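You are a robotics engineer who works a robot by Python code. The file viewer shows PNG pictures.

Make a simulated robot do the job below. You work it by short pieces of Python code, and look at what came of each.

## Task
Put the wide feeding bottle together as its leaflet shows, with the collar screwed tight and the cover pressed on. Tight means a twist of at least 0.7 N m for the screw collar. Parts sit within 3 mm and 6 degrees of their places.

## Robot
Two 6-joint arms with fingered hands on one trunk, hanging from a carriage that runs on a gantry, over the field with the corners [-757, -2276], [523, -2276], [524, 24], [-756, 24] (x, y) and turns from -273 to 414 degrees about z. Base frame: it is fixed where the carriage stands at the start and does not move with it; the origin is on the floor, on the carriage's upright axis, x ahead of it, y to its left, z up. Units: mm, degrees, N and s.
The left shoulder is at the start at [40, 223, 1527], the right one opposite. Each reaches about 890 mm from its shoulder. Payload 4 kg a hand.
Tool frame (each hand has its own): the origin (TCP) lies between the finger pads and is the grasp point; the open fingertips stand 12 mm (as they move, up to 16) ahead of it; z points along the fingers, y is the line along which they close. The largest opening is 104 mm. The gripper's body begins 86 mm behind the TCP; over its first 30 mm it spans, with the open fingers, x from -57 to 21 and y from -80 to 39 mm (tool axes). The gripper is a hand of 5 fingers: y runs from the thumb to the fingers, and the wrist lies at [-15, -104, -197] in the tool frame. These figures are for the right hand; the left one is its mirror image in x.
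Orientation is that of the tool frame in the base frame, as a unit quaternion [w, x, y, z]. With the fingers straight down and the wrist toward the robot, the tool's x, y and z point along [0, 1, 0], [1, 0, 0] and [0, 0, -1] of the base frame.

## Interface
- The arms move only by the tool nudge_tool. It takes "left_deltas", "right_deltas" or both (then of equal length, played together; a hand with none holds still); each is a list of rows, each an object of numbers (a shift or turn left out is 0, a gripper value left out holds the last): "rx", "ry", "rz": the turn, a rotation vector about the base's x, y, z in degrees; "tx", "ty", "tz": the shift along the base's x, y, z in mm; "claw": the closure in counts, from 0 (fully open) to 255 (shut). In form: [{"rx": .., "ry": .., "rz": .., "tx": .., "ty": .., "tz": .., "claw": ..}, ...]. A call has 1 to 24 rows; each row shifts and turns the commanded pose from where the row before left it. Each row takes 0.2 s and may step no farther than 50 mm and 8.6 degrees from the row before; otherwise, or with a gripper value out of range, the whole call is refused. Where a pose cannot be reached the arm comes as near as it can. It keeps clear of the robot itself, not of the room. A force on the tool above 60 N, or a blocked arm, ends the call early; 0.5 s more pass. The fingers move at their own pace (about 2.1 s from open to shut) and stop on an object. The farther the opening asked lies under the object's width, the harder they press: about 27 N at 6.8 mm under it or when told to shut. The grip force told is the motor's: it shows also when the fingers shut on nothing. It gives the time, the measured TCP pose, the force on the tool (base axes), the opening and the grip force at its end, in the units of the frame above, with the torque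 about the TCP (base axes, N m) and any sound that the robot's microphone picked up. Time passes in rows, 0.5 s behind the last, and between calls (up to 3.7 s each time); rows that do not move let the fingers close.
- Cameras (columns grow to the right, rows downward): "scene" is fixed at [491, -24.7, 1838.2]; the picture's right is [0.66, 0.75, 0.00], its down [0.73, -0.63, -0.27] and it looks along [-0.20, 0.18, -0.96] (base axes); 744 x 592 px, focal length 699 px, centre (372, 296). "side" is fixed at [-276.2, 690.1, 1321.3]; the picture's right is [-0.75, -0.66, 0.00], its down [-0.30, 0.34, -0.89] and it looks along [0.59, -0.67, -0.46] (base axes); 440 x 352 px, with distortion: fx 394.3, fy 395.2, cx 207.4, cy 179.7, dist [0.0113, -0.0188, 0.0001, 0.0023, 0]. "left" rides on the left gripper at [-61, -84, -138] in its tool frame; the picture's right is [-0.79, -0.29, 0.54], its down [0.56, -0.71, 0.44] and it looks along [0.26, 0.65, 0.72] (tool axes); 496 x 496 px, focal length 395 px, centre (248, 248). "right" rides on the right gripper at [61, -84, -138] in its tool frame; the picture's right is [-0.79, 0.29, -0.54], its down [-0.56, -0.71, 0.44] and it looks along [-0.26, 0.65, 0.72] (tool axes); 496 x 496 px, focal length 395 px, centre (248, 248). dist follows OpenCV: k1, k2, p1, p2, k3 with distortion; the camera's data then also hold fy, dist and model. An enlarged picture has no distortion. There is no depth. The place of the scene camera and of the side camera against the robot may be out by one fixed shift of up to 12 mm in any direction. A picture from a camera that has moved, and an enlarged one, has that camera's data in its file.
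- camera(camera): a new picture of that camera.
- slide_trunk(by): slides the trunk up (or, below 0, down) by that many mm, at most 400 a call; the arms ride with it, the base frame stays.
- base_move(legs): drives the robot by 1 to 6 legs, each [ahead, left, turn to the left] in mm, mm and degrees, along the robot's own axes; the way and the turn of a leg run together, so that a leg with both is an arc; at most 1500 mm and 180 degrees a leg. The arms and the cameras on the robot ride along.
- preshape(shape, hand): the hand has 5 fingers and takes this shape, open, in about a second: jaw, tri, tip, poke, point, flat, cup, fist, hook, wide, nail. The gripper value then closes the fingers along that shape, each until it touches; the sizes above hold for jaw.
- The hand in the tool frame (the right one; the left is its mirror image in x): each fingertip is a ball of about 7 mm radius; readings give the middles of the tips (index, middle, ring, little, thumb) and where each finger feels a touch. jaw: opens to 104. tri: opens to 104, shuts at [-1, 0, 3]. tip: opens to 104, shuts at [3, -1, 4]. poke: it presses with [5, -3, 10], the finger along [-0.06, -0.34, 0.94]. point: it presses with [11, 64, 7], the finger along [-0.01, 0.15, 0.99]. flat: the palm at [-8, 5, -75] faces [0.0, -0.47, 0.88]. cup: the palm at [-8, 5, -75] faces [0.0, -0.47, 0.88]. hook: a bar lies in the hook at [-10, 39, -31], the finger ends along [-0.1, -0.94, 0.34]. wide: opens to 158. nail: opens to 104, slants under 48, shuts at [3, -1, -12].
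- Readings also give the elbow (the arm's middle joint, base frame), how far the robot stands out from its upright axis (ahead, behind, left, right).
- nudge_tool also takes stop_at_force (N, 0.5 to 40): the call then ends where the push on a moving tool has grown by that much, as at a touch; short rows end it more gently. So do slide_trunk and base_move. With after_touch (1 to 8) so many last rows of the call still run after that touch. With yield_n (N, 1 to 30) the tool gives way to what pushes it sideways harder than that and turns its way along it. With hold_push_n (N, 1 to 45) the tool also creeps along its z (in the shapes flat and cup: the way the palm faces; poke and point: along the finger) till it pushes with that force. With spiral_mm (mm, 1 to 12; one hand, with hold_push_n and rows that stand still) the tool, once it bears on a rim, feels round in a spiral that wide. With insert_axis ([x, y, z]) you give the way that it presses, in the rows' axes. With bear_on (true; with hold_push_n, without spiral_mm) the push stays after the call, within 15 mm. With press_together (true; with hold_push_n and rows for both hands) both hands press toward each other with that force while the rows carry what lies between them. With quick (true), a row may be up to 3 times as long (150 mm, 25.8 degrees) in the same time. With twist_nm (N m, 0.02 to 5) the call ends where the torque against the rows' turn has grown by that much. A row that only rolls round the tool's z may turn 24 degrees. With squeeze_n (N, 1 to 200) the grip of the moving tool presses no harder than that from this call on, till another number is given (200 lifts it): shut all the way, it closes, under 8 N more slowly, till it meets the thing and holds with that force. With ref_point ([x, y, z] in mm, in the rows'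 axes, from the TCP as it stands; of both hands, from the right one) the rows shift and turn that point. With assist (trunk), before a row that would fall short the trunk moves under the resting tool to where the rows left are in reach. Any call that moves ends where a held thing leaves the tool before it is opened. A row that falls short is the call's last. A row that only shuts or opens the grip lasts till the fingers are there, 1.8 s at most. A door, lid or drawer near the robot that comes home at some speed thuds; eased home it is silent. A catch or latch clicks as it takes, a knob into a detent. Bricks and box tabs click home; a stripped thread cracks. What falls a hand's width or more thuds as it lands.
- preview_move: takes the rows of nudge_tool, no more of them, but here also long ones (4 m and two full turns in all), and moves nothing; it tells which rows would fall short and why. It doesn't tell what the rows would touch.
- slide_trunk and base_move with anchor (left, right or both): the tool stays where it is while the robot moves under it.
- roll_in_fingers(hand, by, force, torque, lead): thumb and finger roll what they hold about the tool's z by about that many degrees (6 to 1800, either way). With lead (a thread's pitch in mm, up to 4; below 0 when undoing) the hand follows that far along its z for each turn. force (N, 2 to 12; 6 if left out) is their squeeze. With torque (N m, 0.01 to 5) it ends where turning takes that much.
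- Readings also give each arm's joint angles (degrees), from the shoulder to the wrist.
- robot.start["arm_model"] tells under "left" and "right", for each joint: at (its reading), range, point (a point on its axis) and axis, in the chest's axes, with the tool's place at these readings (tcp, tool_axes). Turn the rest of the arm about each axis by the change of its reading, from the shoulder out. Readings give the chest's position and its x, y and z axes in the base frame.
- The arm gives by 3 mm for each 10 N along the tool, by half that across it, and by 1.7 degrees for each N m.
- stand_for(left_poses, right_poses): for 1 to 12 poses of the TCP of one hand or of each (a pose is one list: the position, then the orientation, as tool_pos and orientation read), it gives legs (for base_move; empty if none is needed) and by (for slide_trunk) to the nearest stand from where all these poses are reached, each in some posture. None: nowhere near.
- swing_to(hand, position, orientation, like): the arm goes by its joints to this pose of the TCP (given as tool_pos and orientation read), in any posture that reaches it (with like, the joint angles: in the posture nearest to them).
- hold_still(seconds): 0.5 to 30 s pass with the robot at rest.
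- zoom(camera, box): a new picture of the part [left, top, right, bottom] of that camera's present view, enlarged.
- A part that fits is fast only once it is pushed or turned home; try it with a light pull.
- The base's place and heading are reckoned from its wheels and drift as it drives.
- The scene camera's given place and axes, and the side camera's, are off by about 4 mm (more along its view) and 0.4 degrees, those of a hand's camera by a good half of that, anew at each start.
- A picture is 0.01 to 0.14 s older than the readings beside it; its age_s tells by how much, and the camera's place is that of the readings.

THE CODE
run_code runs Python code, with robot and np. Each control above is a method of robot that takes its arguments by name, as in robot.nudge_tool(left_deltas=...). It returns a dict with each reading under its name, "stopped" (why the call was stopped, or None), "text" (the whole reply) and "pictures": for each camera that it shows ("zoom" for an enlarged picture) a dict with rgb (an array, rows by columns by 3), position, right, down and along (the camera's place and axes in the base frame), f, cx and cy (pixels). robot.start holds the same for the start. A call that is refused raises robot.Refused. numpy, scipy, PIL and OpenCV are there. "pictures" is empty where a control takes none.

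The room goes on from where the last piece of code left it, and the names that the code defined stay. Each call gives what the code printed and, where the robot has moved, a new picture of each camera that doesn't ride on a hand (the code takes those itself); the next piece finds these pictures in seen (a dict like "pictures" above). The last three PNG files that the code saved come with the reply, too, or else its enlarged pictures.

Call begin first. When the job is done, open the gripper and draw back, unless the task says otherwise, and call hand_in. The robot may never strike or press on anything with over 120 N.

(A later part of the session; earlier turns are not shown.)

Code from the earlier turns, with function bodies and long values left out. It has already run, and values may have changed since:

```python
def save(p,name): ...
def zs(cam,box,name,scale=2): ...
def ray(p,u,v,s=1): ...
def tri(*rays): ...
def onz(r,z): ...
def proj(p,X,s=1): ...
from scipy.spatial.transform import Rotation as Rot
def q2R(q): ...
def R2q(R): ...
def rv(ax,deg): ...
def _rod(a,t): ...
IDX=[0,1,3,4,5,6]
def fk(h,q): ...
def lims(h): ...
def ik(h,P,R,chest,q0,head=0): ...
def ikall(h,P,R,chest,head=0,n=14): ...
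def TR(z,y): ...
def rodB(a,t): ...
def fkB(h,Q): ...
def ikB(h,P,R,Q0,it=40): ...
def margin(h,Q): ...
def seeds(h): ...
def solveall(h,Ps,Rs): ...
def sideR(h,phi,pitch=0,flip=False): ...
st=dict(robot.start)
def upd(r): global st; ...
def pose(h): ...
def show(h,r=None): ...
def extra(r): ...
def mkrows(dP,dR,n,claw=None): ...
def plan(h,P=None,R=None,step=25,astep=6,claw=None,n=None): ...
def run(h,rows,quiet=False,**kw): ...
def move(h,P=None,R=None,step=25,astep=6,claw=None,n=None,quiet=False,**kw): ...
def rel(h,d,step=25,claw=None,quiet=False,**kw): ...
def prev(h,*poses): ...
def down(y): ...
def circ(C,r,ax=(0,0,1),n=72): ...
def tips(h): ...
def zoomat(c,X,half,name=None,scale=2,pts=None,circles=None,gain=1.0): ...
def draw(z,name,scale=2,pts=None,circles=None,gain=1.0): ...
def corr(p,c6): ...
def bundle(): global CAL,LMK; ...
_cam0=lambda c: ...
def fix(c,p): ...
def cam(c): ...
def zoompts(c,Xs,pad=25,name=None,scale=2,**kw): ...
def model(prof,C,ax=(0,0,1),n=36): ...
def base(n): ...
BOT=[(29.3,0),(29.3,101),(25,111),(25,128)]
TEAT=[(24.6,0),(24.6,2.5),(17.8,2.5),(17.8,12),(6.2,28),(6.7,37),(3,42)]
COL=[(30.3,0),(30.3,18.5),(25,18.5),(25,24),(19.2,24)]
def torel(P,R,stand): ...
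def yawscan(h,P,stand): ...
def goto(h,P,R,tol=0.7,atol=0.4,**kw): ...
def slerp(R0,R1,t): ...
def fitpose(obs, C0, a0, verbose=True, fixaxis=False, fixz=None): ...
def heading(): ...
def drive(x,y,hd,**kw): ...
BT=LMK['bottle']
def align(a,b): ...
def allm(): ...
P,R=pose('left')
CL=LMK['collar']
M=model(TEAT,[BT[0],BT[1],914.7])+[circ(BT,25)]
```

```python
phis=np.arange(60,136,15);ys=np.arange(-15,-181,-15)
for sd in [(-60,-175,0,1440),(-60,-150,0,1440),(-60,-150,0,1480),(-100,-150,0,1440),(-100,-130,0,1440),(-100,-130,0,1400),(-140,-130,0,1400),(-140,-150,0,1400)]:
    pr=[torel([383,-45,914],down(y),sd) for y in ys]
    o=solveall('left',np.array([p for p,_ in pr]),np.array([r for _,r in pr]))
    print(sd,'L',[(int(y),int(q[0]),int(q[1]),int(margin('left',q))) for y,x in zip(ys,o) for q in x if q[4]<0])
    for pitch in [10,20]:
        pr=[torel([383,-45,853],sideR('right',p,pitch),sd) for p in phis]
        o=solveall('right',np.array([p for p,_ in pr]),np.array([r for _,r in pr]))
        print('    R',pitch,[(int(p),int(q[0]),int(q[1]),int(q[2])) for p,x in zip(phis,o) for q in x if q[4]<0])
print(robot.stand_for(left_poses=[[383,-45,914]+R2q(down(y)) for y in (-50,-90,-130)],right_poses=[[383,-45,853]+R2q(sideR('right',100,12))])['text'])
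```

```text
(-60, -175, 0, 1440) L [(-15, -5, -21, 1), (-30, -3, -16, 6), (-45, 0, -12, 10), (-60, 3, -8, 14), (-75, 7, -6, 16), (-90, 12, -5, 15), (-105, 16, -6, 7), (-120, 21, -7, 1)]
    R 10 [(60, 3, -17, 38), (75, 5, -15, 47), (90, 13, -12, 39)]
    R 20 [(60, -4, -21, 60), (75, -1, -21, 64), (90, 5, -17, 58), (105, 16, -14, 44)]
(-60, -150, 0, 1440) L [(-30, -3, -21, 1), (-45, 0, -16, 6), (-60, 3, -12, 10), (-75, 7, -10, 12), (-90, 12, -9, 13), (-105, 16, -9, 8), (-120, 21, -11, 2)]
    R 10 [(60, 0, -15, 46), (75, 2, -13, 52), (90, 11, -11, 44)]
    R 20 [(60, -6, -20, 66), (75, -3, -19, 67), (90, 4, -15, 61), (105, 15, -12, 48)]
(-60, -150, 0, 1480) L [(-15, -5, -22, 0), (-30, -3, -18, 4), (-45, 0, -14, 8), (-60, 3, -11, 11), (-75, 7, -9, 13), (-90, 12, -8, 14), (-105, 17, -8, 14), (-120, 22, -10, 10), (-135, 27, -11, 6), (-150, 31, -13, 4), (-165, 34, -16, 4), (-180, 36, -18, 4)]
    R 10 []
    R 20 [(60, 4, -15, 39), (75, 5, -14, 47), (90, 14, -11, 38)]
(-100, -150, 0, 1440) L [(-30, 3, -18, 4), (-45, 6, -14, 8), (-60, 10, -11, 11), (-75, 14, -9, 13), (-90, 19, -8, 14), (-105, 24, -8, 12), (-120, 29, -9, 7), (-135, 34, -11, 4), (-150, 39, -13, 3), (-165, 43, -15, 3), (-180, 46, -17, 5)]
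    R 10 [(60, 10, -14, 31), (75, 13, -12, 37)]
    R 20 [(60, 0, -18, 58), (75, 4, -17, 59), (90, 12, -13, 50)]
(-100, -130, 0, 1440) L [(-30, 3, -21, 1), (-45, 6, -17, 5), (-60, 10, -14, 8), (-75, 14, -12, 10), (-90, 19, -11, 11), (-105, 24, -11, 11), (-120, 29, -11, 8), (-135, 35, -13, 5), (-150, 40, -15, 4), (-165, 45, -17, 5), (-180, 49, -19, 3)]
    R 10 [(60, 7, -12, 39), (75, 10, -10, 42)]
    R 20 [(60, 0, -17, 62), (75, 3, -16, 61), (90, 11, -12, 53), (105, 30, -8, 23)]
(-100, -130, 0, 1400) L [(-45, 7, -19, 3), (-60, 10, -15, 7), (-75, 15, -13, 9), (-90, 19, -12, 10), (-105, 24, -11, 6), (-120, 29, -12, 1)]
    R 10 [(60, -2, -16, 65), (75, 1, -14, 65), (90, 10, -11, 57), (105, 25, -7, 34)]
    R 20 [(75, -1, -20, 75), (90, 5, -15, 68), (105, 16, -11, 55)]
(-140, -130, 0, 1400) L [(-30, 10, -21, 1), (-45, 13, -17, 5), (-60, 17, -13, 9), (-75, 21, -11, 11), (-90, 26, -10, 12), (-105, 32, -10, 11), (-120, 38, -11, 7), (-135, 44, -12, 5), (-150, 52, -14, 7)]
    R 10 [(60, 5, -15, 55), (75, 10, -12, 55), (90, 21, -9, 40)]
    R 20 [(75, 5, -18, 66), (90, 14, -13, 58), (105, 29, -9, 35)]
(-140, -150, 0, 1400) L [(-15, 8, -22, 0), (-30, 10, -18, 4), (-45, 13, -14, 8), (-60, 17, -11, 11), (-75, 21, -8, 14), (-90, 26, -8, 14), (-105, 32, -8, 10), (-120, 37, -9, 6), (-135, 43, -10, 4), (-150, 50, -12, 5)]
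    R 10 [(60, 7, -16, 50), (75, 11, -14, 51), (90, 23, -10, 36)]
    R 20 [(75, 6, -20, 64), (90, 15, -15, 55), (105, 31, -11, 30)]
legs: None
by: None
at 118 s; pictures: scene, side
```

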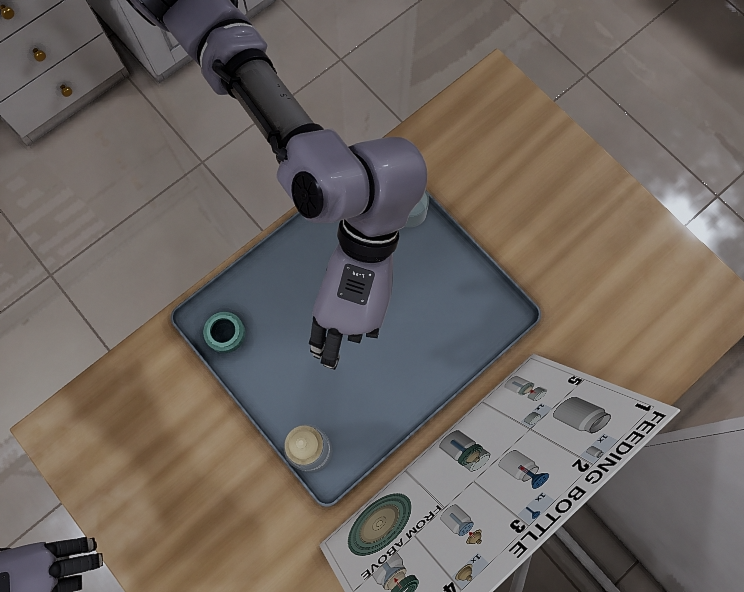

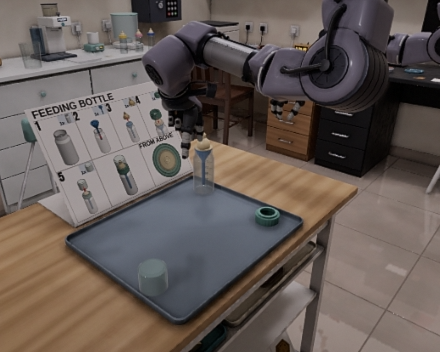

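```python
import re
def probe(h,q):
    q=np.array(q,float);chest=np.array(st['chest position']);Cc=rv([0,0,1],heading())
    qs=[]
    for q2 in np.arange(5,-23,-1.5):
        qq=q.copy();qq[1]=q2;qs.append(qq)
    P0,R0=pose(h);rows=[]
    for qq in qs:
        p,r,_=fk(h,qq);P=chest+Cc@p;R=Cc@r
        rows+=mkrows(P-P0,np.degrees(Rot.from_matrix(R@R0.T).as_rotvec()),1);P0,R0=P,R
    t=robot.preview_move(**{h+'_deltas':rows})['text'].split('\n')[0]
    m=re.search(r'row (\d+)',t);print(h,q,'first short at q2=',qs[int(m.group(1))-1][1] if m else None,t[:170])
for q1 in [0,10,20,30]: probe('right',[q1,0,45,110,-55,-40])
for q1 in [5,15,25]: probe('left',[q1,0,85,30,-85,-80])
for sd in [(-60,-110,0,1440),(-60,-110,0,1470),(-60,-90,0,1440)]:
    pr=[torel([383,-45,914],down(y),sd) for y in ys]
    o=solveall('left',np.array([p for p,_ in pr]),np.array([r for _,r in pr]))
    print(sd,'L',[(int(y),q.round().tolist()) for y,x in zip(ys,o) for q in x if q[4]>0])
    for pitch in [10,20]:
        pr=[torel([383,-45,853],sideR('right',p,pitch),sd) for p in phis]
        o=solveall('right',np.array([p for p,_ in pr]),np.array([r for _,r in pr]))
        print('    R',pitch,[(int(p),int(q[0]),int(q[1]),int(q[2])) for p,x in zip(phis,o) for q in x if q[4]<0])
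```

```text
right [  0.   0.  45. 110. -55. -40.] first short at q2= -13.0 right hand would fall short: row 13, 14, 15, 16, 17, 18, 19 (row 13: the arm would meet the robot's body; short by 18.0 mm and 2.0 degrees; no clear posture reaches the l
right [ 10.   0.  45. 110. -55. -40.] first short at q2= -13.0 right hand would fall short: row 13, 14, 15, 16, 17, 18, 19 (row 13: the arm would meet the robot's body; short by 21.0 mm and 2.0 degrees; no clear posture reaches the l
right [ 20.   0.  45. 110. -55. -40.] first short at q2= -13.0 right hand would fall short: row 13, 14, 15, 16, 17, 18, 19 (row 13: the arm would meet the robot's body; short by 12.0 mm and 1.0 degrees; no clear posture reaches the l
right [ 30.   0.  45. 110. -55. -40.] first short at q2= -17.5 right hand would fall short: row 16, 17, 18, 19 (row 16: the arm would meet the robot's body; short by 20.0 mm and 2.0 degrees; no clear posture reaches the last pose fro
left [  5.   0.  85.  30. -85. -80.] first short at q2= -13.0 left hand would fall short: row 13, 14, 15, 16, 17, 18, 19 (row 13: the arm would meet the robot's body; short by 17.0 mm and 2.0 degrees; another posture of the arm reac
left [ 15.   0.  85.  30. -85. -80.] first short at q2= -11.5 left hand would fall short: row 12, 13, 14, 15, 16, 17, 18, 19 (row 12: the arm would meet the robot's body; short by 5.0 mm and 0.0 degrees; another posture of the arm r
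left [ 25.   0.  85.  30. -85. -80.] first short at q2= -14.5 left hand would fall short: row 14, 15, 16, 17, 18, 19 (row 14: the arm would meet the robot's body; short by 7.0 mm and 1.0 degrees; another posture of the arm reaches t
(-60, -110, 0, 1440) L [(-45, [0.0, -3.0, 93.0, -155.0, 68.0, 130.0]), (-60, [4.0, -1.0, 87.0, -148.0, 74.0, 116.0]), (-75, [9.0, -0.0, 81.0, -144.0, 81.0, 102.0]), (-90, [13.0, -0.0, 75.0, -143.0, 89.0, 89.0]), (-105, [18.0, -1.0, 68.0, -145.0, 96.0, 76.0]), (-120, [23.0, -2.0, 62.0, -150.0, 103.0, 63.0]), (-135, [27.0, -4.0, 56.0, -156.0, 108.0, 50.0]), (-150, [31.0, -6.0, 51.0, -164.0, 113.0, 37.0])]
    R 10 [(60, -3, -12, 55), (75, 0, -10, 58), (90, 8, -7, 49)]
    R 20 [(60, -9, -18, 72), (75, -4, -15, 71), (90, 2, -11, 65), (105, 13, -8, 52)]
(-60, -110, 0, 1470) L [(-45, [0.0, -3.0, 87.0, -154.0, 62.0, 127.0]), (-60, [4.0, -1.0, 82.0, -147.0, 69.0, 112.0]), (-75, [9.0, -0.0, 76.0, -144.0, 76.0, 99.0]), (-90, [14.0, -0.0, 69.0, -143.0, 84.0, 86.0]), (-105, [19.0, -1.0, 62.0, -145.0, 91.0, 73.0]), (-120, [24.0, -2.0, 55.0, -150.0, 98.0, 60.0]), (-135, [28.0, -4.0, 49.0, -156.0, 102.0, 48.0])]
    R 10 [(60, 7, -10, 30), (75, 10, -7, 34)]
    R 20 [(60, -3, -13, 57), (75, 0, -12, 59), (90, 8, -9, 51), (105, 25, -6, 23)]
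(-60, -90, 0, 1440) L [(-45, [0.0, -6.0, 93.0, -158.0, 67.0, 130.0]), (-60, [4.0, -4.0, 87.0, -151.0, 74.0, 116.0]), (-75, [9.0, -3.0, 81.0, -147.0, 81.0, 102.0]), (-90, [14.0, -3.0, 75.0, -146.0, 88.0, 90.0]), (-105, [18.0, -4.0, 68.0, -147.0, 95.0, 77.0]), (-120, [23.0, -5.0, 61.0, -151.0, 102.0, 64.0]), (-135, [28.0, -6.0, 55.0, -157.0, 107.0, 51.0])]
    R 10 [(60, -4, -10, 58), (75, 0, -8, 60), (90, 8, -5, 51)]
    R 20 [(60, -9, -16, 75), (75, -5, -13, 73), (90, 2, -9, 66), (105, 12, -6, 53)]
at 118 s; pictures: scene, side
```

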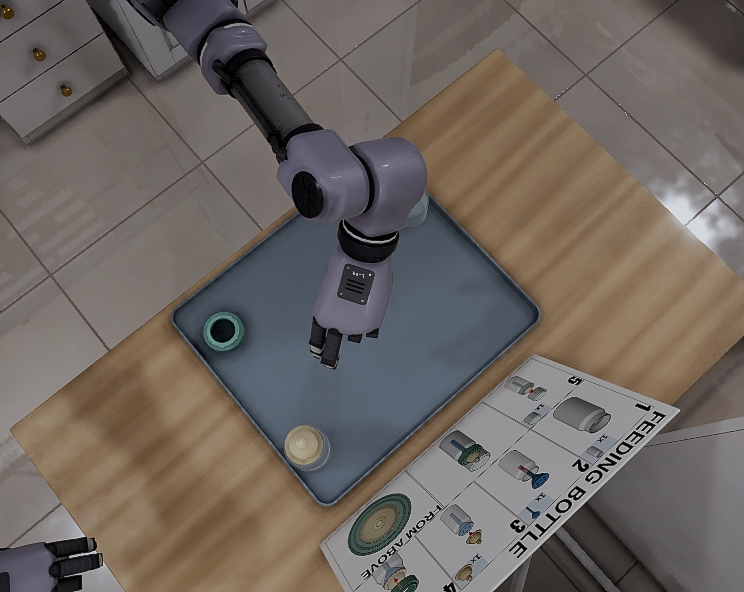

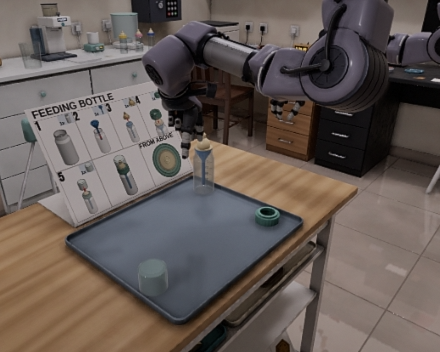

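```python
def famB(h,P,ys,sd):
    pr=[torel(P,down(y),sd) for y in ys]
    o=solveall(h,np.array([p for p,_ in pr]),np.array([r for _,r in pr]))
    return [(int(y),q.round().astype(int).tolist()) for y,x in zip(ys,o) for q in x if q[4]>0]
ys=np.array([0,-15,-30,-45,-60,-90,-120])
for sd in [(-60,-175,0,1526),(-60,-105,0,1526),(-60,-105,0,1440)]:
    print(sd)
    for n,P in [('collar',[160,-33,798]),('collar hi',[220,0,900]),('over bottle',[383,-45,985]),('cover',[193,314,820]),('swing',[260,120,1060])]: print('  ',n,famB('left',P,ys,sd))
```

```text
(-60, -175, 0, 1526)
   collar [(-15, [-29, -1, 71, -124, 11, 112]), (-30, [-27, 1, 70, -115, 20, 93]), (-45, [-25, 4, 68, -115, 31, 84]), (-60, [-21, 6, 67, -118, 41, 76]), (-90, [-13, 7, 62, -127, 61, 60]), (-120, [-6, 6, 58, -142, 77, 42])]
   collar hi [(-15, [-30, 10, 100, -157, 35, 158]), (-30, [-27, 12, 95, -140, 38, 133]), (-45, [-24, 14, 92, -130, 45, 114]), (-60, [-21, 15, 88, -125, 55, 100]), (-90, [-12, 15, 82, -126, 75, 76]), (-120, [-4, 11, 76, -138, 94, 54])]
   over bottle [(-30, [-3, 5, 95, -155, 60, 145]), (-45, [0, 7, 90, -145, 65, 128]), (-60, [4, 8, 84, -138, 71, 113]), (-90, [13, 7, 72, -136, 88, 85]), (-120, [23, 5, 60, -144, 102, 59])]
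   cover [(0, [-22, 29, 52, -57, 18, 82]), (-15, [-18, 31, 46, -59, 30, 71]), (-30, [-13, 33, 38, -64, 43, 61]), (-45, [-6, 34, 28, -71, 54, 50]), (-60, [3, 34, 16, -81, 64, 37])]
   swing [(0, [-29, 49, 126, -158, 55, -147]), (-15, [-29, 54, 121, -143, 45, -166]), (-30, [-29, 54, 115, -124, 41, 166]), (-45, [-26, 52, 109, -109, 46, 139]), (-60, [-21, 49, 105, -101, 57, 118]), (-90, [-9, 42, 96, -102, 84, 90]), (-120, [1, 34, 90, -113, 109, 66])]
(-60, -105, 0, 1526)
   collar [(-15, [-28, -8, 71, -143, 9, 124]), (-30, [-27, -7, 69, -125, 17, 96]), (-45, [-24, -4, 68, -125, 28, 87]), (-60, [-21, -2, 67, -127, 39, 79]), (-90, [-13, 0, 63, -136, 59, 63]), (-120, [-5, -2, 58, -149, 75, 46])]
   collar hi [(-30, [-27, 0, 97, -152, 40, 133]), (-45, [-24, 3, 94, -142, 47, 116]), (-60, [-21, 4, 91, -137, 56, 102]), (-90, [-12, 5, 84, -137, 76, 79]), (-120, [-4, 2, 78, -146, 94, 56])]
   over bottle [(-45, [0, -4, 90, -156, 65, 129]), (-60, [4, -2, 85, -148, 71, 114]), (-90, [13, -1, 72, -144, 86, 88]), (-120, [23, -3, 59, -150, 100, 62])]
   cover [(0, [-26, 25, 62, -76, 12, 98]), (-15, [-23, 27, 58, -71, 23, 82]), (-30, [-20, 29, 53, -72, 35, 71]), (-45, [-15, 30, 47, -77, 46, 62]), (-60, [-10, 31, 41, -84, 56, 53]), (-90, [2, 31, 30, -102, 72, 33]), (-120, [11, 30, 24, -125, 81, 14])]
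   swing [(-30, [-24, 37, 121, -138, 56, 166]), (-45, [-21, 37, 116, -125, 59, 145]), (-60, [-17, 36, 111, -117, 66, 126]), (-90, [-7, 30, 102, -113, 89, 97]), (-120, [2, 23, 95, -122, 112, 71])]
(-60, -105, 0, 1440)
   collar [(-30, [-36, -6, 96, -150, 32, 124]), (-45, [-33, -3, 94, -142, 41, 108]), (-60, [-29, -1, 92, -139, 51, 96]), (-90, [-21, 0, 88, -140, 72, 76]), (-120, [-13, -2, 83, -151, 91, 55])]
   collar hi [(-30, [-31, 1, 116, -157, 54, 143]), (-45, [-27, 5, 113, -147, 60, 128]), (-60, [-23, 7, 109, -140, 68, 115]), (-90, [-14, 7, 102, -136, 87, 90]), (-120, [-6, 3, 95, -144, 107, 65])]
   over bottle [(0, [-8, -21, 115, 164, 69, 171]), (-45, [2, -4, 104, -158, 80, 135]), (-60, [6, -2, 99, -150, 85, 123]), (-90, [15, -1, 86, -144, 99, 97]), (-120, [23, -4, 74, -148, 113, 71])]
   cover [(0, [-37, 44, 86, -126, 14, 169]), (-15, [-36, 40, 80, -86, 19, 114]), (-30, [-33, 40, 76, -78, 30, 94]), (-45, [-29, 41, 72, -77, 42, 81]), (-60, [-23, 41, 67, -81, 54, 71]), (-90, [-12, 40, 60, -95, 75, 52]), (-120, [-3, 38, 57, -114, 92, 32])]
   swing [(0, [-18, 38, 143, -159, 82, -151]), (-15, [-19, 46, 138, -147, 71, -160]), (-45, [-17, 51, 128, -120, 62, 161]), (-60, [-14, 48, 122, -111, 69, 141]), (-90, [-3, 37, 113, -105, 94, 110]), (-90, [-58, 146, 136, 92, 15, -31]), (-120, [-63, 144, 118, 7, 27, 25])]
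at 118 s; pictures: none, as the robot has not moved
```

```python
Ps=np.array([280,80,1060.]);Rs=down(-60)
move('left',Ps,Rs)
chest=np.array(st['chest position']);qa=np.array(st['left_joint angles'])[IDX]
qb=[q for q in solveall('left',np.array([Ps-chest]),np.array([Rs]))[0] if q[4]>0][0];print(qa,qb)
path=np.array([fk('left',qa+(qb-qa)*t)[0]+chest for t in np.linspace(0,1,11)]);print(path)
```

```text
left P [ 282.2   79.  1060.4] z [ 0.     0.006 -1.   ] y [ 0.499 -0.867 -0.005] F [0.1, -0.4, 0.3] T [0.04, -0.01, 0.0] open 89.9 grip 0.0 q [-16.1, 24.9, 0.0, 126.4, 50.2, -80.0, -42.9] | stopped: None
    left joints allow a turn about the tool's z of : [50.0, -70.0]
[-16.1  24.9 126.4  50.2 -80.  -42.9] [ -14.4   39.2  105.6 -111.7   65.5  122.5]
[[ 279.8   81.7 1059.6]
 [ 339.9  139.  1074.6]
 [ 391.3  188.3 1114.9]
 [ 429.5  215.3 1173.4]
 [ 451.9  210.6 1234.7]
 [ 457.3  174.7 1279.6]
 [ 446.4  119.8 1291.6]
 [ 420.7   66.1 1264.1]
 [ 382.3   34.5 1203.9]
 [ 334.2   38.7 1128.6]
 [ 280.    80.  1060. ]]
at 119 s; pictures: scene, side
```

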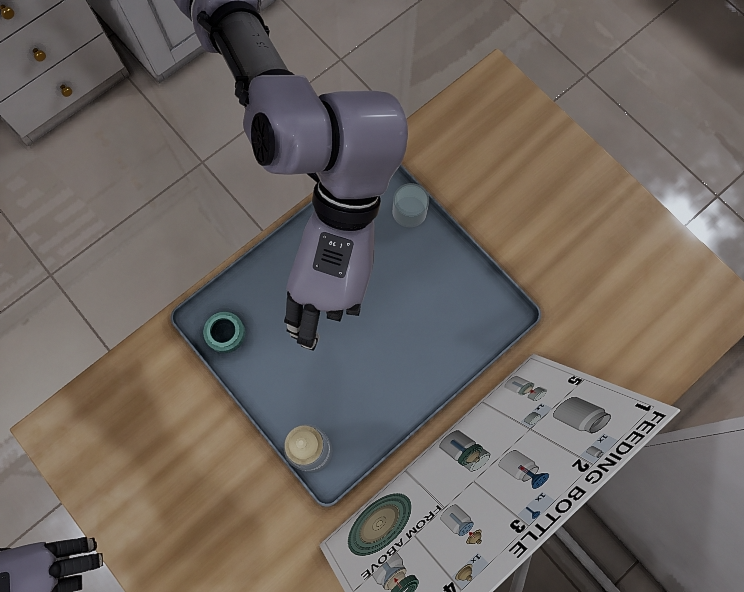

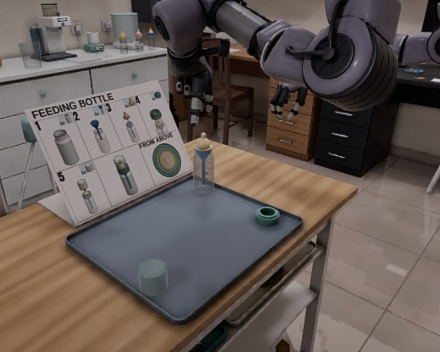

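```python
like=[float(x) for x in np.insert(qb,2,0)]
try:
    r=upd(robot.swing_to(hand='left',position=Ps.tolist(),orientation=R2q(Rs),like=like));show('left');extra(r)
except robot.Refused as e: print('refused',e)
```

```text
left P [ 280.5   81.  1058.8] z [-0.001 -0.004 -1.   ] y [ 0.5   -0.866  0.003] F [-0.4, 0.2, -0.3] T [0.01, -0.02, 0.0] open 89.9 grip 0.1 q [-14.7, 39.6, 0.0, 105.2, -111.0, 64.8, 122.1] | stopped: None
at 123 s; pictures: scene, side
```

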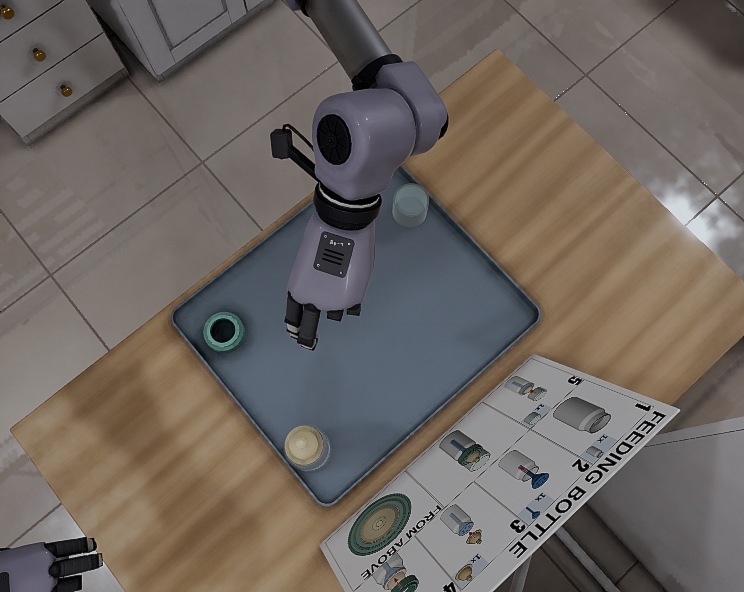

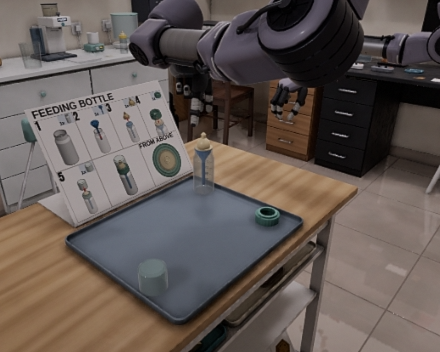

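```python
rel('right',[0,-60,60],quiet=True)
drive(-60,-105,0)
r=upd(robot.slide_trunk(by=-80));print(st['chest position']);show('left');show('right')
prev('left',([200,20,900],down(-40)),([CL[0],CL[1],840],down(-30)),([CL[0],CL[1],798],down(-30)))
prev('left',([300,20,985],down(-50)),([BT[0],BT[1],985],down(-50)),([BT[0],BT[1],912],down(-50)),([BT[0],BT[1],912],down(-95)),([BT[0],BT[1],912],down(-135)))
RH=sideR('right',90,12)
prev('right',([BT[0],BT[1]-170,900],RH),([BT[0],BT[1]-90,872],RH),([BT[0],BT[1]+15,853],RH))
```

```text
chest [-59.6, -105.7, 1526.6] 0.0 None
[-60.2, -106.9, 1447.7]
left P [280.1 152.4 979.5] z [ 0.001 -0.004 -1.   ] y [ 0.502 -0.865  0.004] F [-0.7, 0.4, -0.1] T [-0.01, 0.0, 0.0] open 89.9 grip 0.1 q [-14.7, 39.6, 0.0, 105.3, -111.0, 64.8, 122.1] | stopped: None
right P [ 312.8 -317.4  929.9] z [ 0.128  0.229 -0.965] y [0.475 0.84  0.262] F [-0.6, 0.1, -1.2] T [-0.02, 0.0, -0.01] open 23.0 grip 0.2 q [-14.1, 19.4, 0.0, 112.5, 62.2, -66.8, -59.7] | stopped: None
every row is in reach
left fingertips at the last pose, as now bent (base frame): [[201.0, -68.0, 793.0], [210.0, -51.0, 794.0], [168.0, -8.0, 854.0], [173.0, 7.0, 860.0], [116.0, -8.0, 795.0]]
every row is in reach
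left fingertips at the last pose, as now bent (base frame): [[341.0, -76.0, 908.0], [355.0, -90.0, 909.0], [407.0, -60.0, 969.0], [421.0, -69.0, 975.0], [421.0, -10.0, 910.0]]
every row is in reach
right fingertips at the last pose, as now bent (base frame): [[402.0, -26.0, 858.0], [401.0, -30.0, 842.0], [376.0, -91.0, 839.0], [373.0, -101.0, 824.0], [364.0, -29.0, 852.0]]
at 127 s; pictures: scene, side
```

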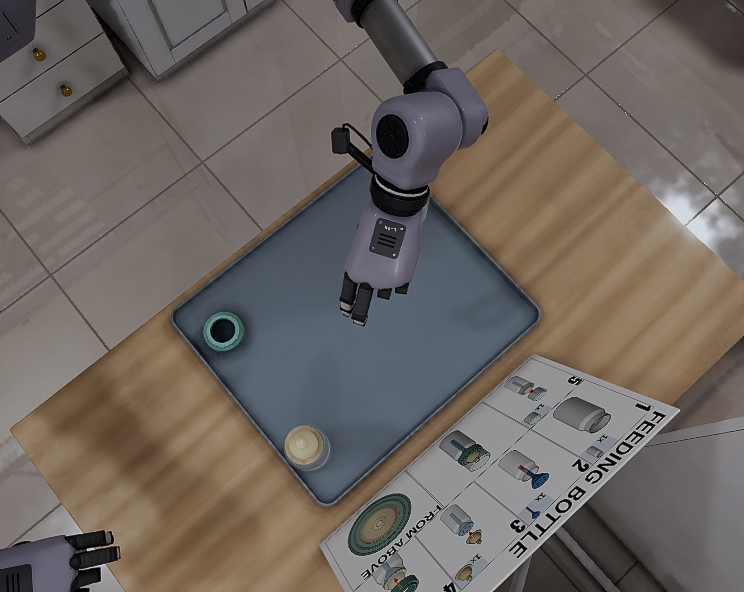

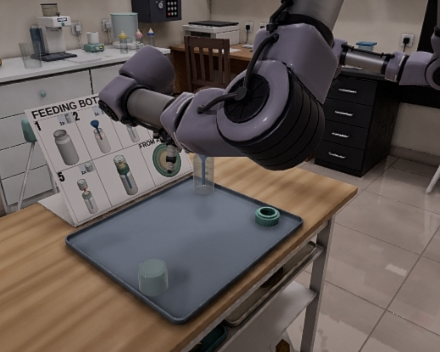

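```python
move('right',[BT[0]-10,BT[1]-200,920],RH,claw=0)
move('right',[BT[0],BT[1]-140,885],RH)
move('left',[200,20,900],down(-40),claw=62,quiet=True)
goto('left',np.array([CL[0],CL[1],835]),down(-30))
P,R=pose('left')
zb=zoompts('left',[P,base('collar')],100,'b.png',2,gain=1.3,pts=tips('left'),circles=allm())
zs_=zoompts('side',[P,base('collar')],12,'a.png',2,gain=1.3,pts=tips('left'),circles=allm())
pr=cam('right');draw(pr,'c.png',2,circles=model(BOT,base('bottle'))+model(TEAT,[BT[0],BT[1],914.7]))
```

```text
right P [ 372.5 -246.9  918.8] z [-0.001  0.978 -0.208] y [1.    0.001 0.001] F [-0.3, -0.5, 0.3] T [0.02, -0.01, 0.03] open 101.6 grip 0.1 q [-2.8, 15.0, 0.0, 77.3, 104.3, -54.6, -19.0] | stopped: None
    right joints allow a turn about the tool's z of : [130.0, -40.0]
right P [ 383.7 -184.8  884.8] z [ 0.001  0.978 -0.21 ] y [ 1.    -0.001 -0.003] F [0.0, -0.6, 0.3] T [0.0, 0.0, 0.01] open 101.6 grip 0.0 q [2.3, 6.5, 0.0, 66.9, 99.8, -54.1, -25.9] | stopped: None
    right joints allow a turn about the tool's z of : [140.0, -20.0]
left P [160.7 -32.8 833.9] z [ 0.004 -0.002 -1.   ] y [ 0.866 -0.5    0.004] F [-0.3, -0.4, 0.1] T [-0.01, -0.02, 0.0] open 76.3 grip 0.1 q [-37.9, -6.3, 0.0, 102.9, -153.5, 36.4, 127.3] | stopped: None
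    left joints allow a turn about the tool's z of : [110.0, -10.0]
at 136 s; pictures: scene, side, b.png, a.png, c.png
```

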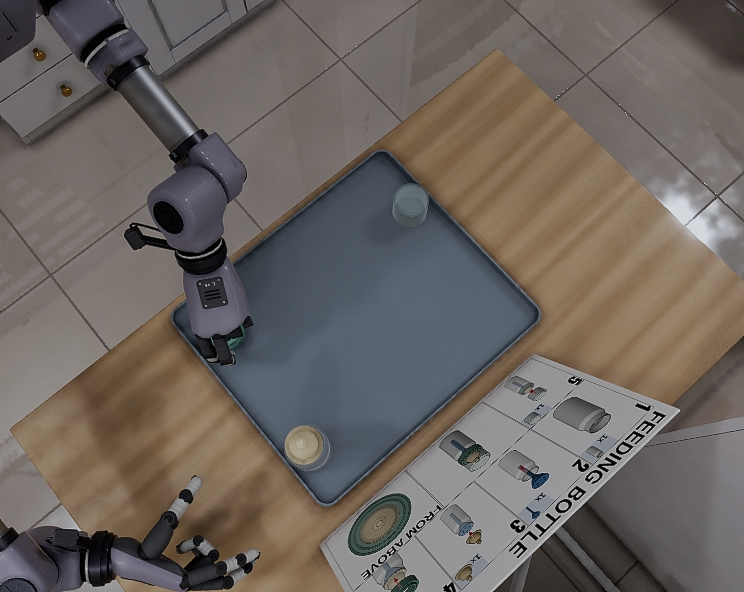

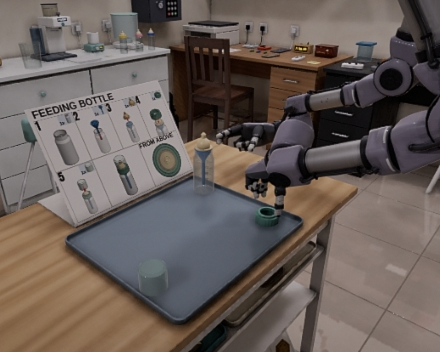

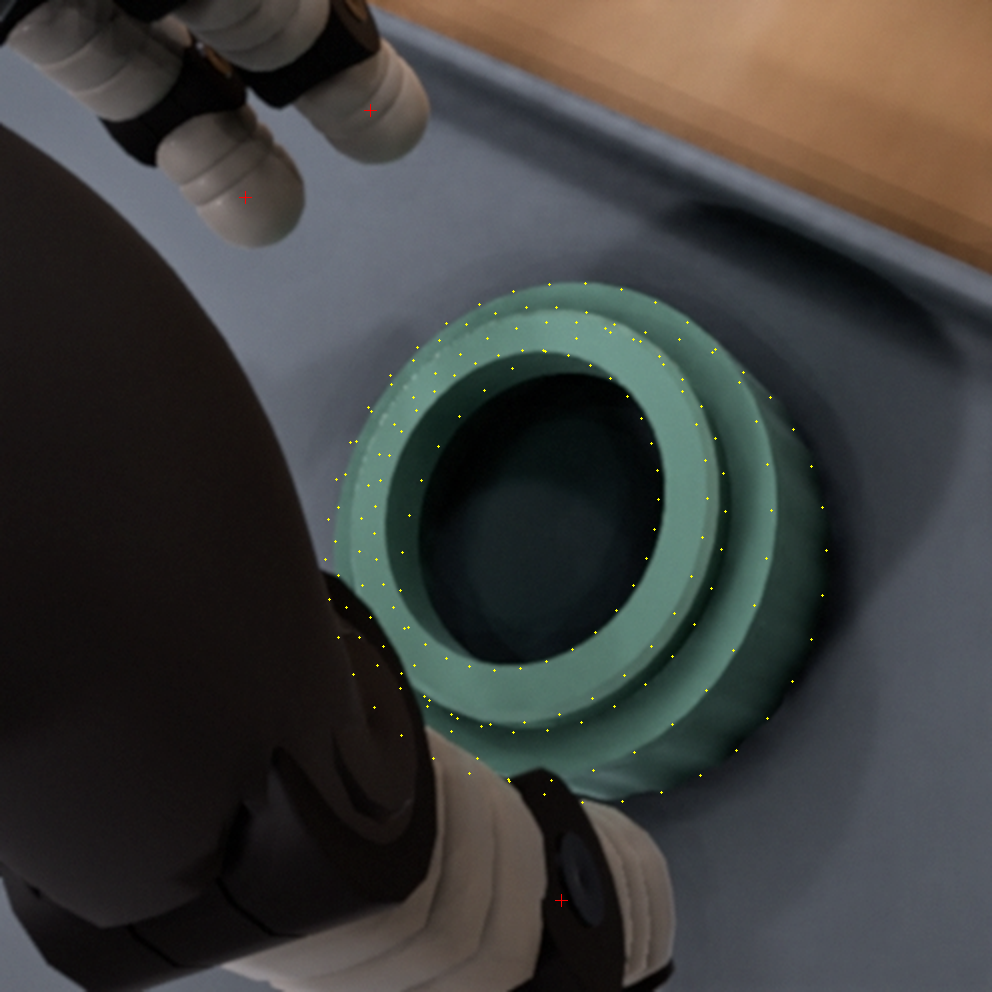

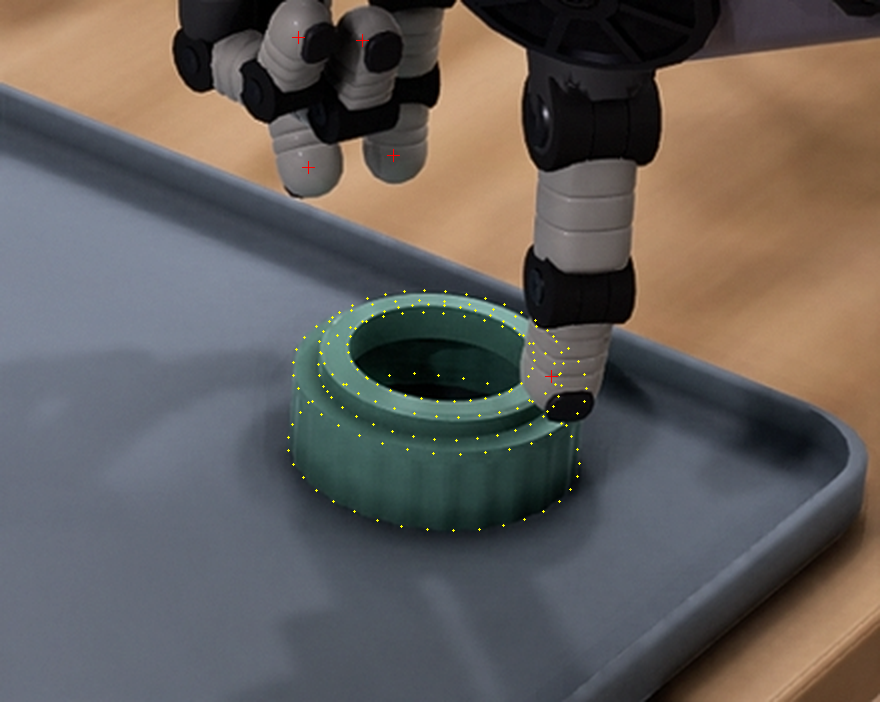

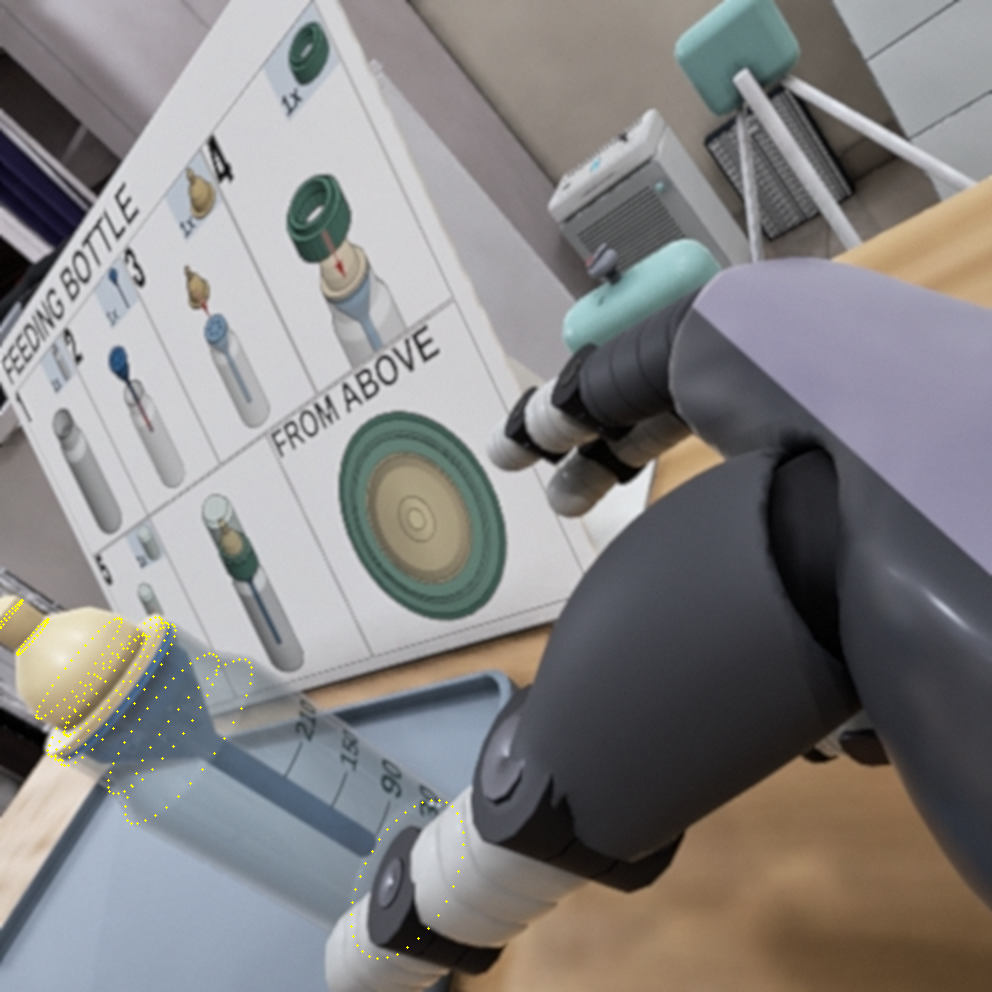

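```python
rel('left',[0,0,-36],step=6,stop_at_force=2.5)
run('left',[{'claw':95},{}],quiet=True)
r=run('left',[{'claw':255},{},{}],squeeze_n=12);print(st['left_fingertips'])
rel('left',[0,0,25],step=6)
P,R=pose('left');M=model(COL,P+[0,0,-13.5])
zb=zoompts('left',[P],110,'b.png',2,gain=1.3,pts=tips('left'),circles=M)
zs_=zoompts('side',[P],12,'a.png',2,gain=1.3,pts=tips('left'),circles=M)
```

```text
left P [160.9 -34.2 797.1] z [ 0.006  0.001 -1.   ] y [ 0.866 -0.5    0.005] F [0.0, 0.0, -0.2] T [0.01, 0.02, 0.01] open 76.3 grip 0.0 q [-35.0, -5.8, 0.0, 93.5, -148.9, 30.5, 122.1] | stopped: None
    left joints allow a turn about the tool's z of : [110.0, -10.0]
left P [160.6 -34.2 797.2] z [ 0.003  0.002 -1.   ] y [ 0.866 -0.5    0.002] F [0.0, -0.2, -0.8] T [0.03, -0.03, 0.04] open 51.5 grip 11.8 q [-35.0, -5.8, 0.0, 93.5, -148.9, 30.5, 122.2] | stopped: None
    left_mean force : [0.04, -0.16, 0.16]
    left_touch : [[-7.9, 28.8, 4.6], [8.2, 28.5, 3.3], None, None, [-0.7, -28.9, 3.0]]
    right_mean force : [0.07, -0.01, -0.1]
    left joints allow a turn about the tool's z of : [110.0, -10.0]
[[-9.1, 33.2, 4.0], [10.2, 32.9, 4.0], [27.6, -5.5, -62.3], [42.3, -9.0, -68.4], [0.3, -34.2, 2.9]]
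left P [160.9 -33.6 824.3] z [ 0.006  0.001 -1.   ] y [ 0.866 -0.5    0.005] F [0.3, 0.0, -0.5] T [-0.01, -0.06, 0.0] open 51.5 grip 11.9 q [-37.1, -6.3, 0.0, 100.4, -152.6, 34.8, 126.0] | stopped: None
    left_touch : [[-7.5, 28.9, 5.2], [8.2, 28.5, 3.9], None, None, [0.1, -28.8, 3.3]]
    left joints allow a turn about the tool's z of : [110.0, -10.0]
at 143 s; pictures: scene, side, b.png, a.png
```

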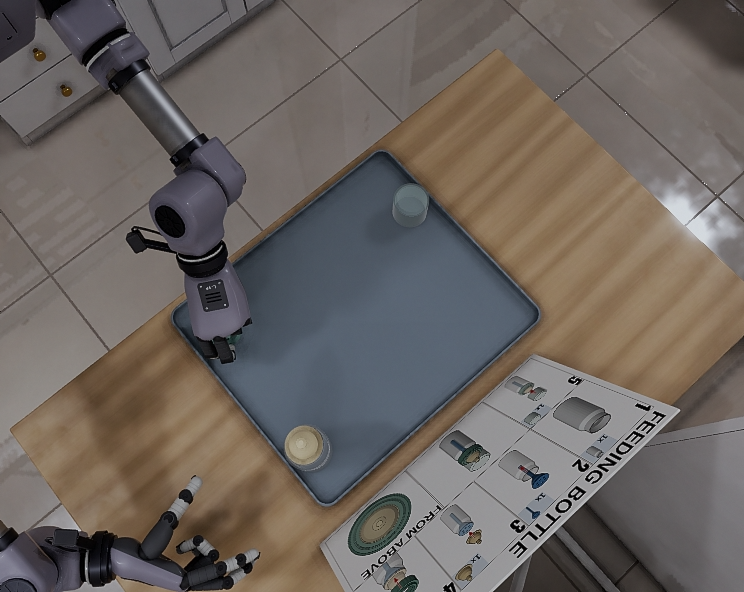

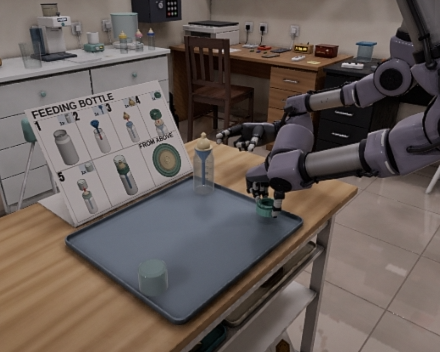

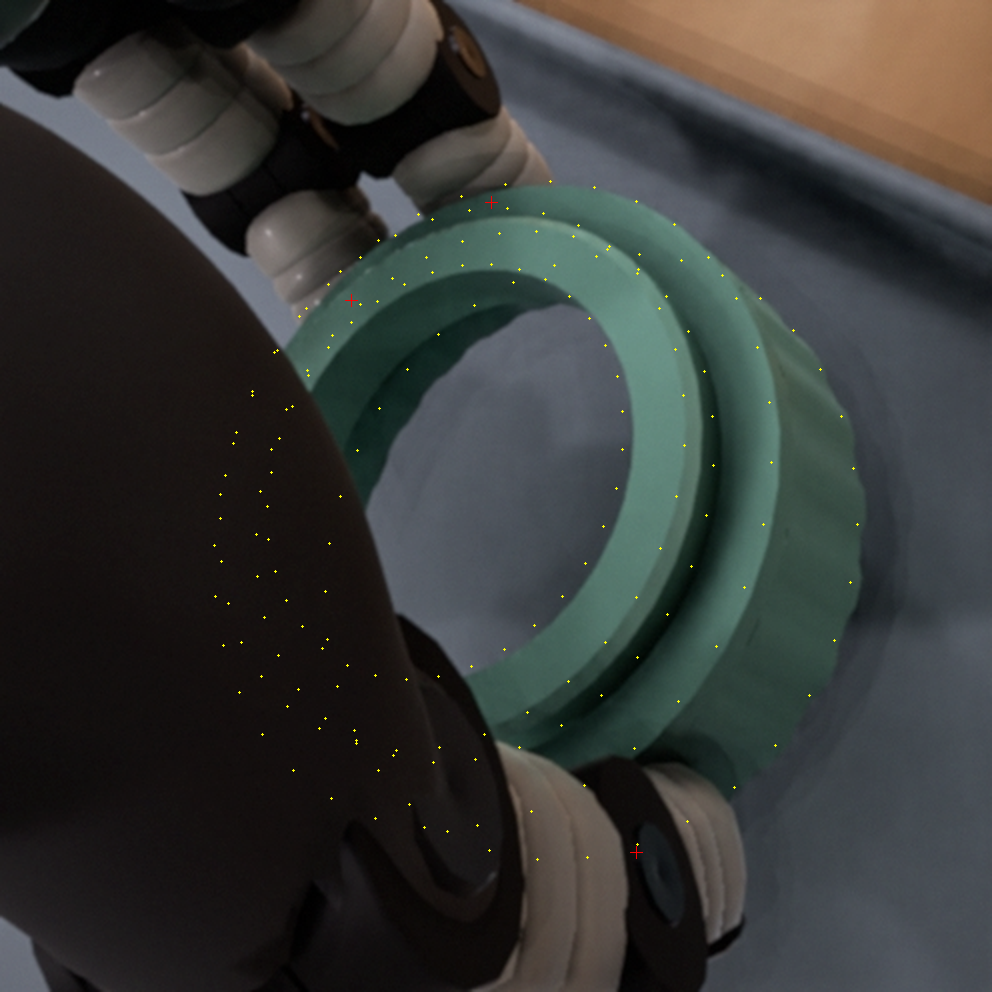

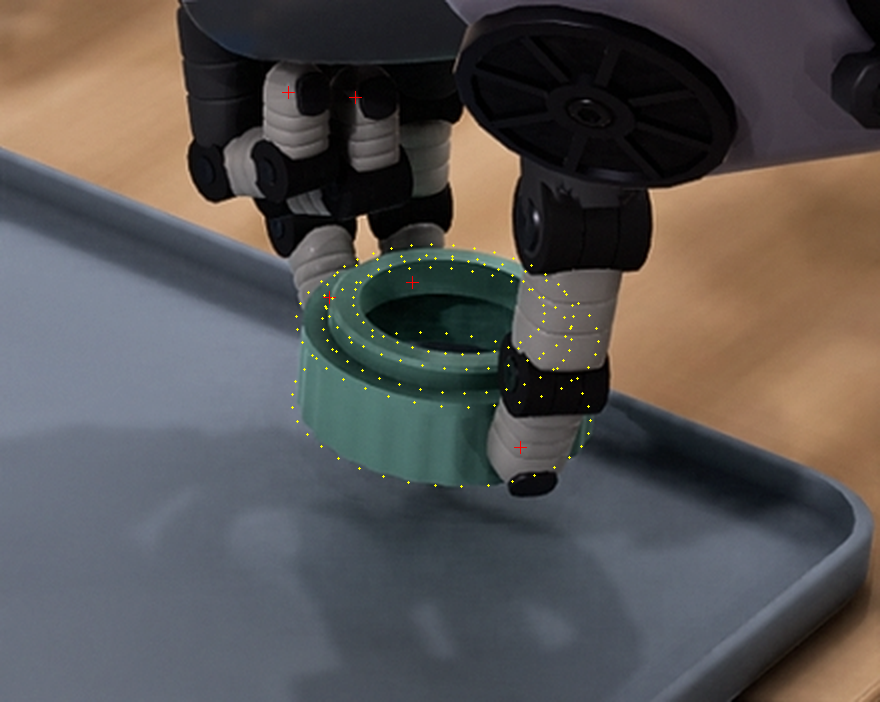

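```python
move('right',[335,-205,925],sideR('right',90,12),quiet=True)
move('left',[215,10,900],down(-45),quiet=True);move('left',[300,10,988],down(-55),quiet=True)
move('left',[BT[0],BT[1],988],down(-55),step=15,quiet=True)
goto('left',np.array([BT[0],BT[1],960]),down(-55),step=6)
P,R=pose('left');M=model(COL,P+[0,0,-13.5]);M2=[circ([BT[0],BT[1],917.2],24.6),circ([BT[0],BT[1],912.5],25)]
zs_=zoompts('side',[P,BT],12,'a.png',3,gain=1.3,circles=M+M2)
zc=zoompts('right',[P,BT],55,'c.png',2,gain=1.2,circles=M+M2)
zb=zoompts('left',[P,BT],100,'b.png',2,gain=1.2,circles=M+M2)
```

```text
left P [384.3 -47.2 961. ] z [ 0.005 -0.003 -1.   ] y [ 0.574 -0.819  0.005] F [-0.7, 0.1, -1.0] T [-0.04, 0.0, 0.02] open 51.3 grip 11.5 q [3.4, -2.5, 0.0, 95.9, -152.0, 77.6, 123.9] | stopped: None
    left_touch : [[-7.6, 28.9, 4.0], [8.8, 29.2, 4.3], None, None, [-0.3, -29.9, 3.4]]
    left joints allow a turn about the tool's z of : [80.0, -20.0]
at 151 s; pictures: scene, side, a.png, c.png, b.png
```

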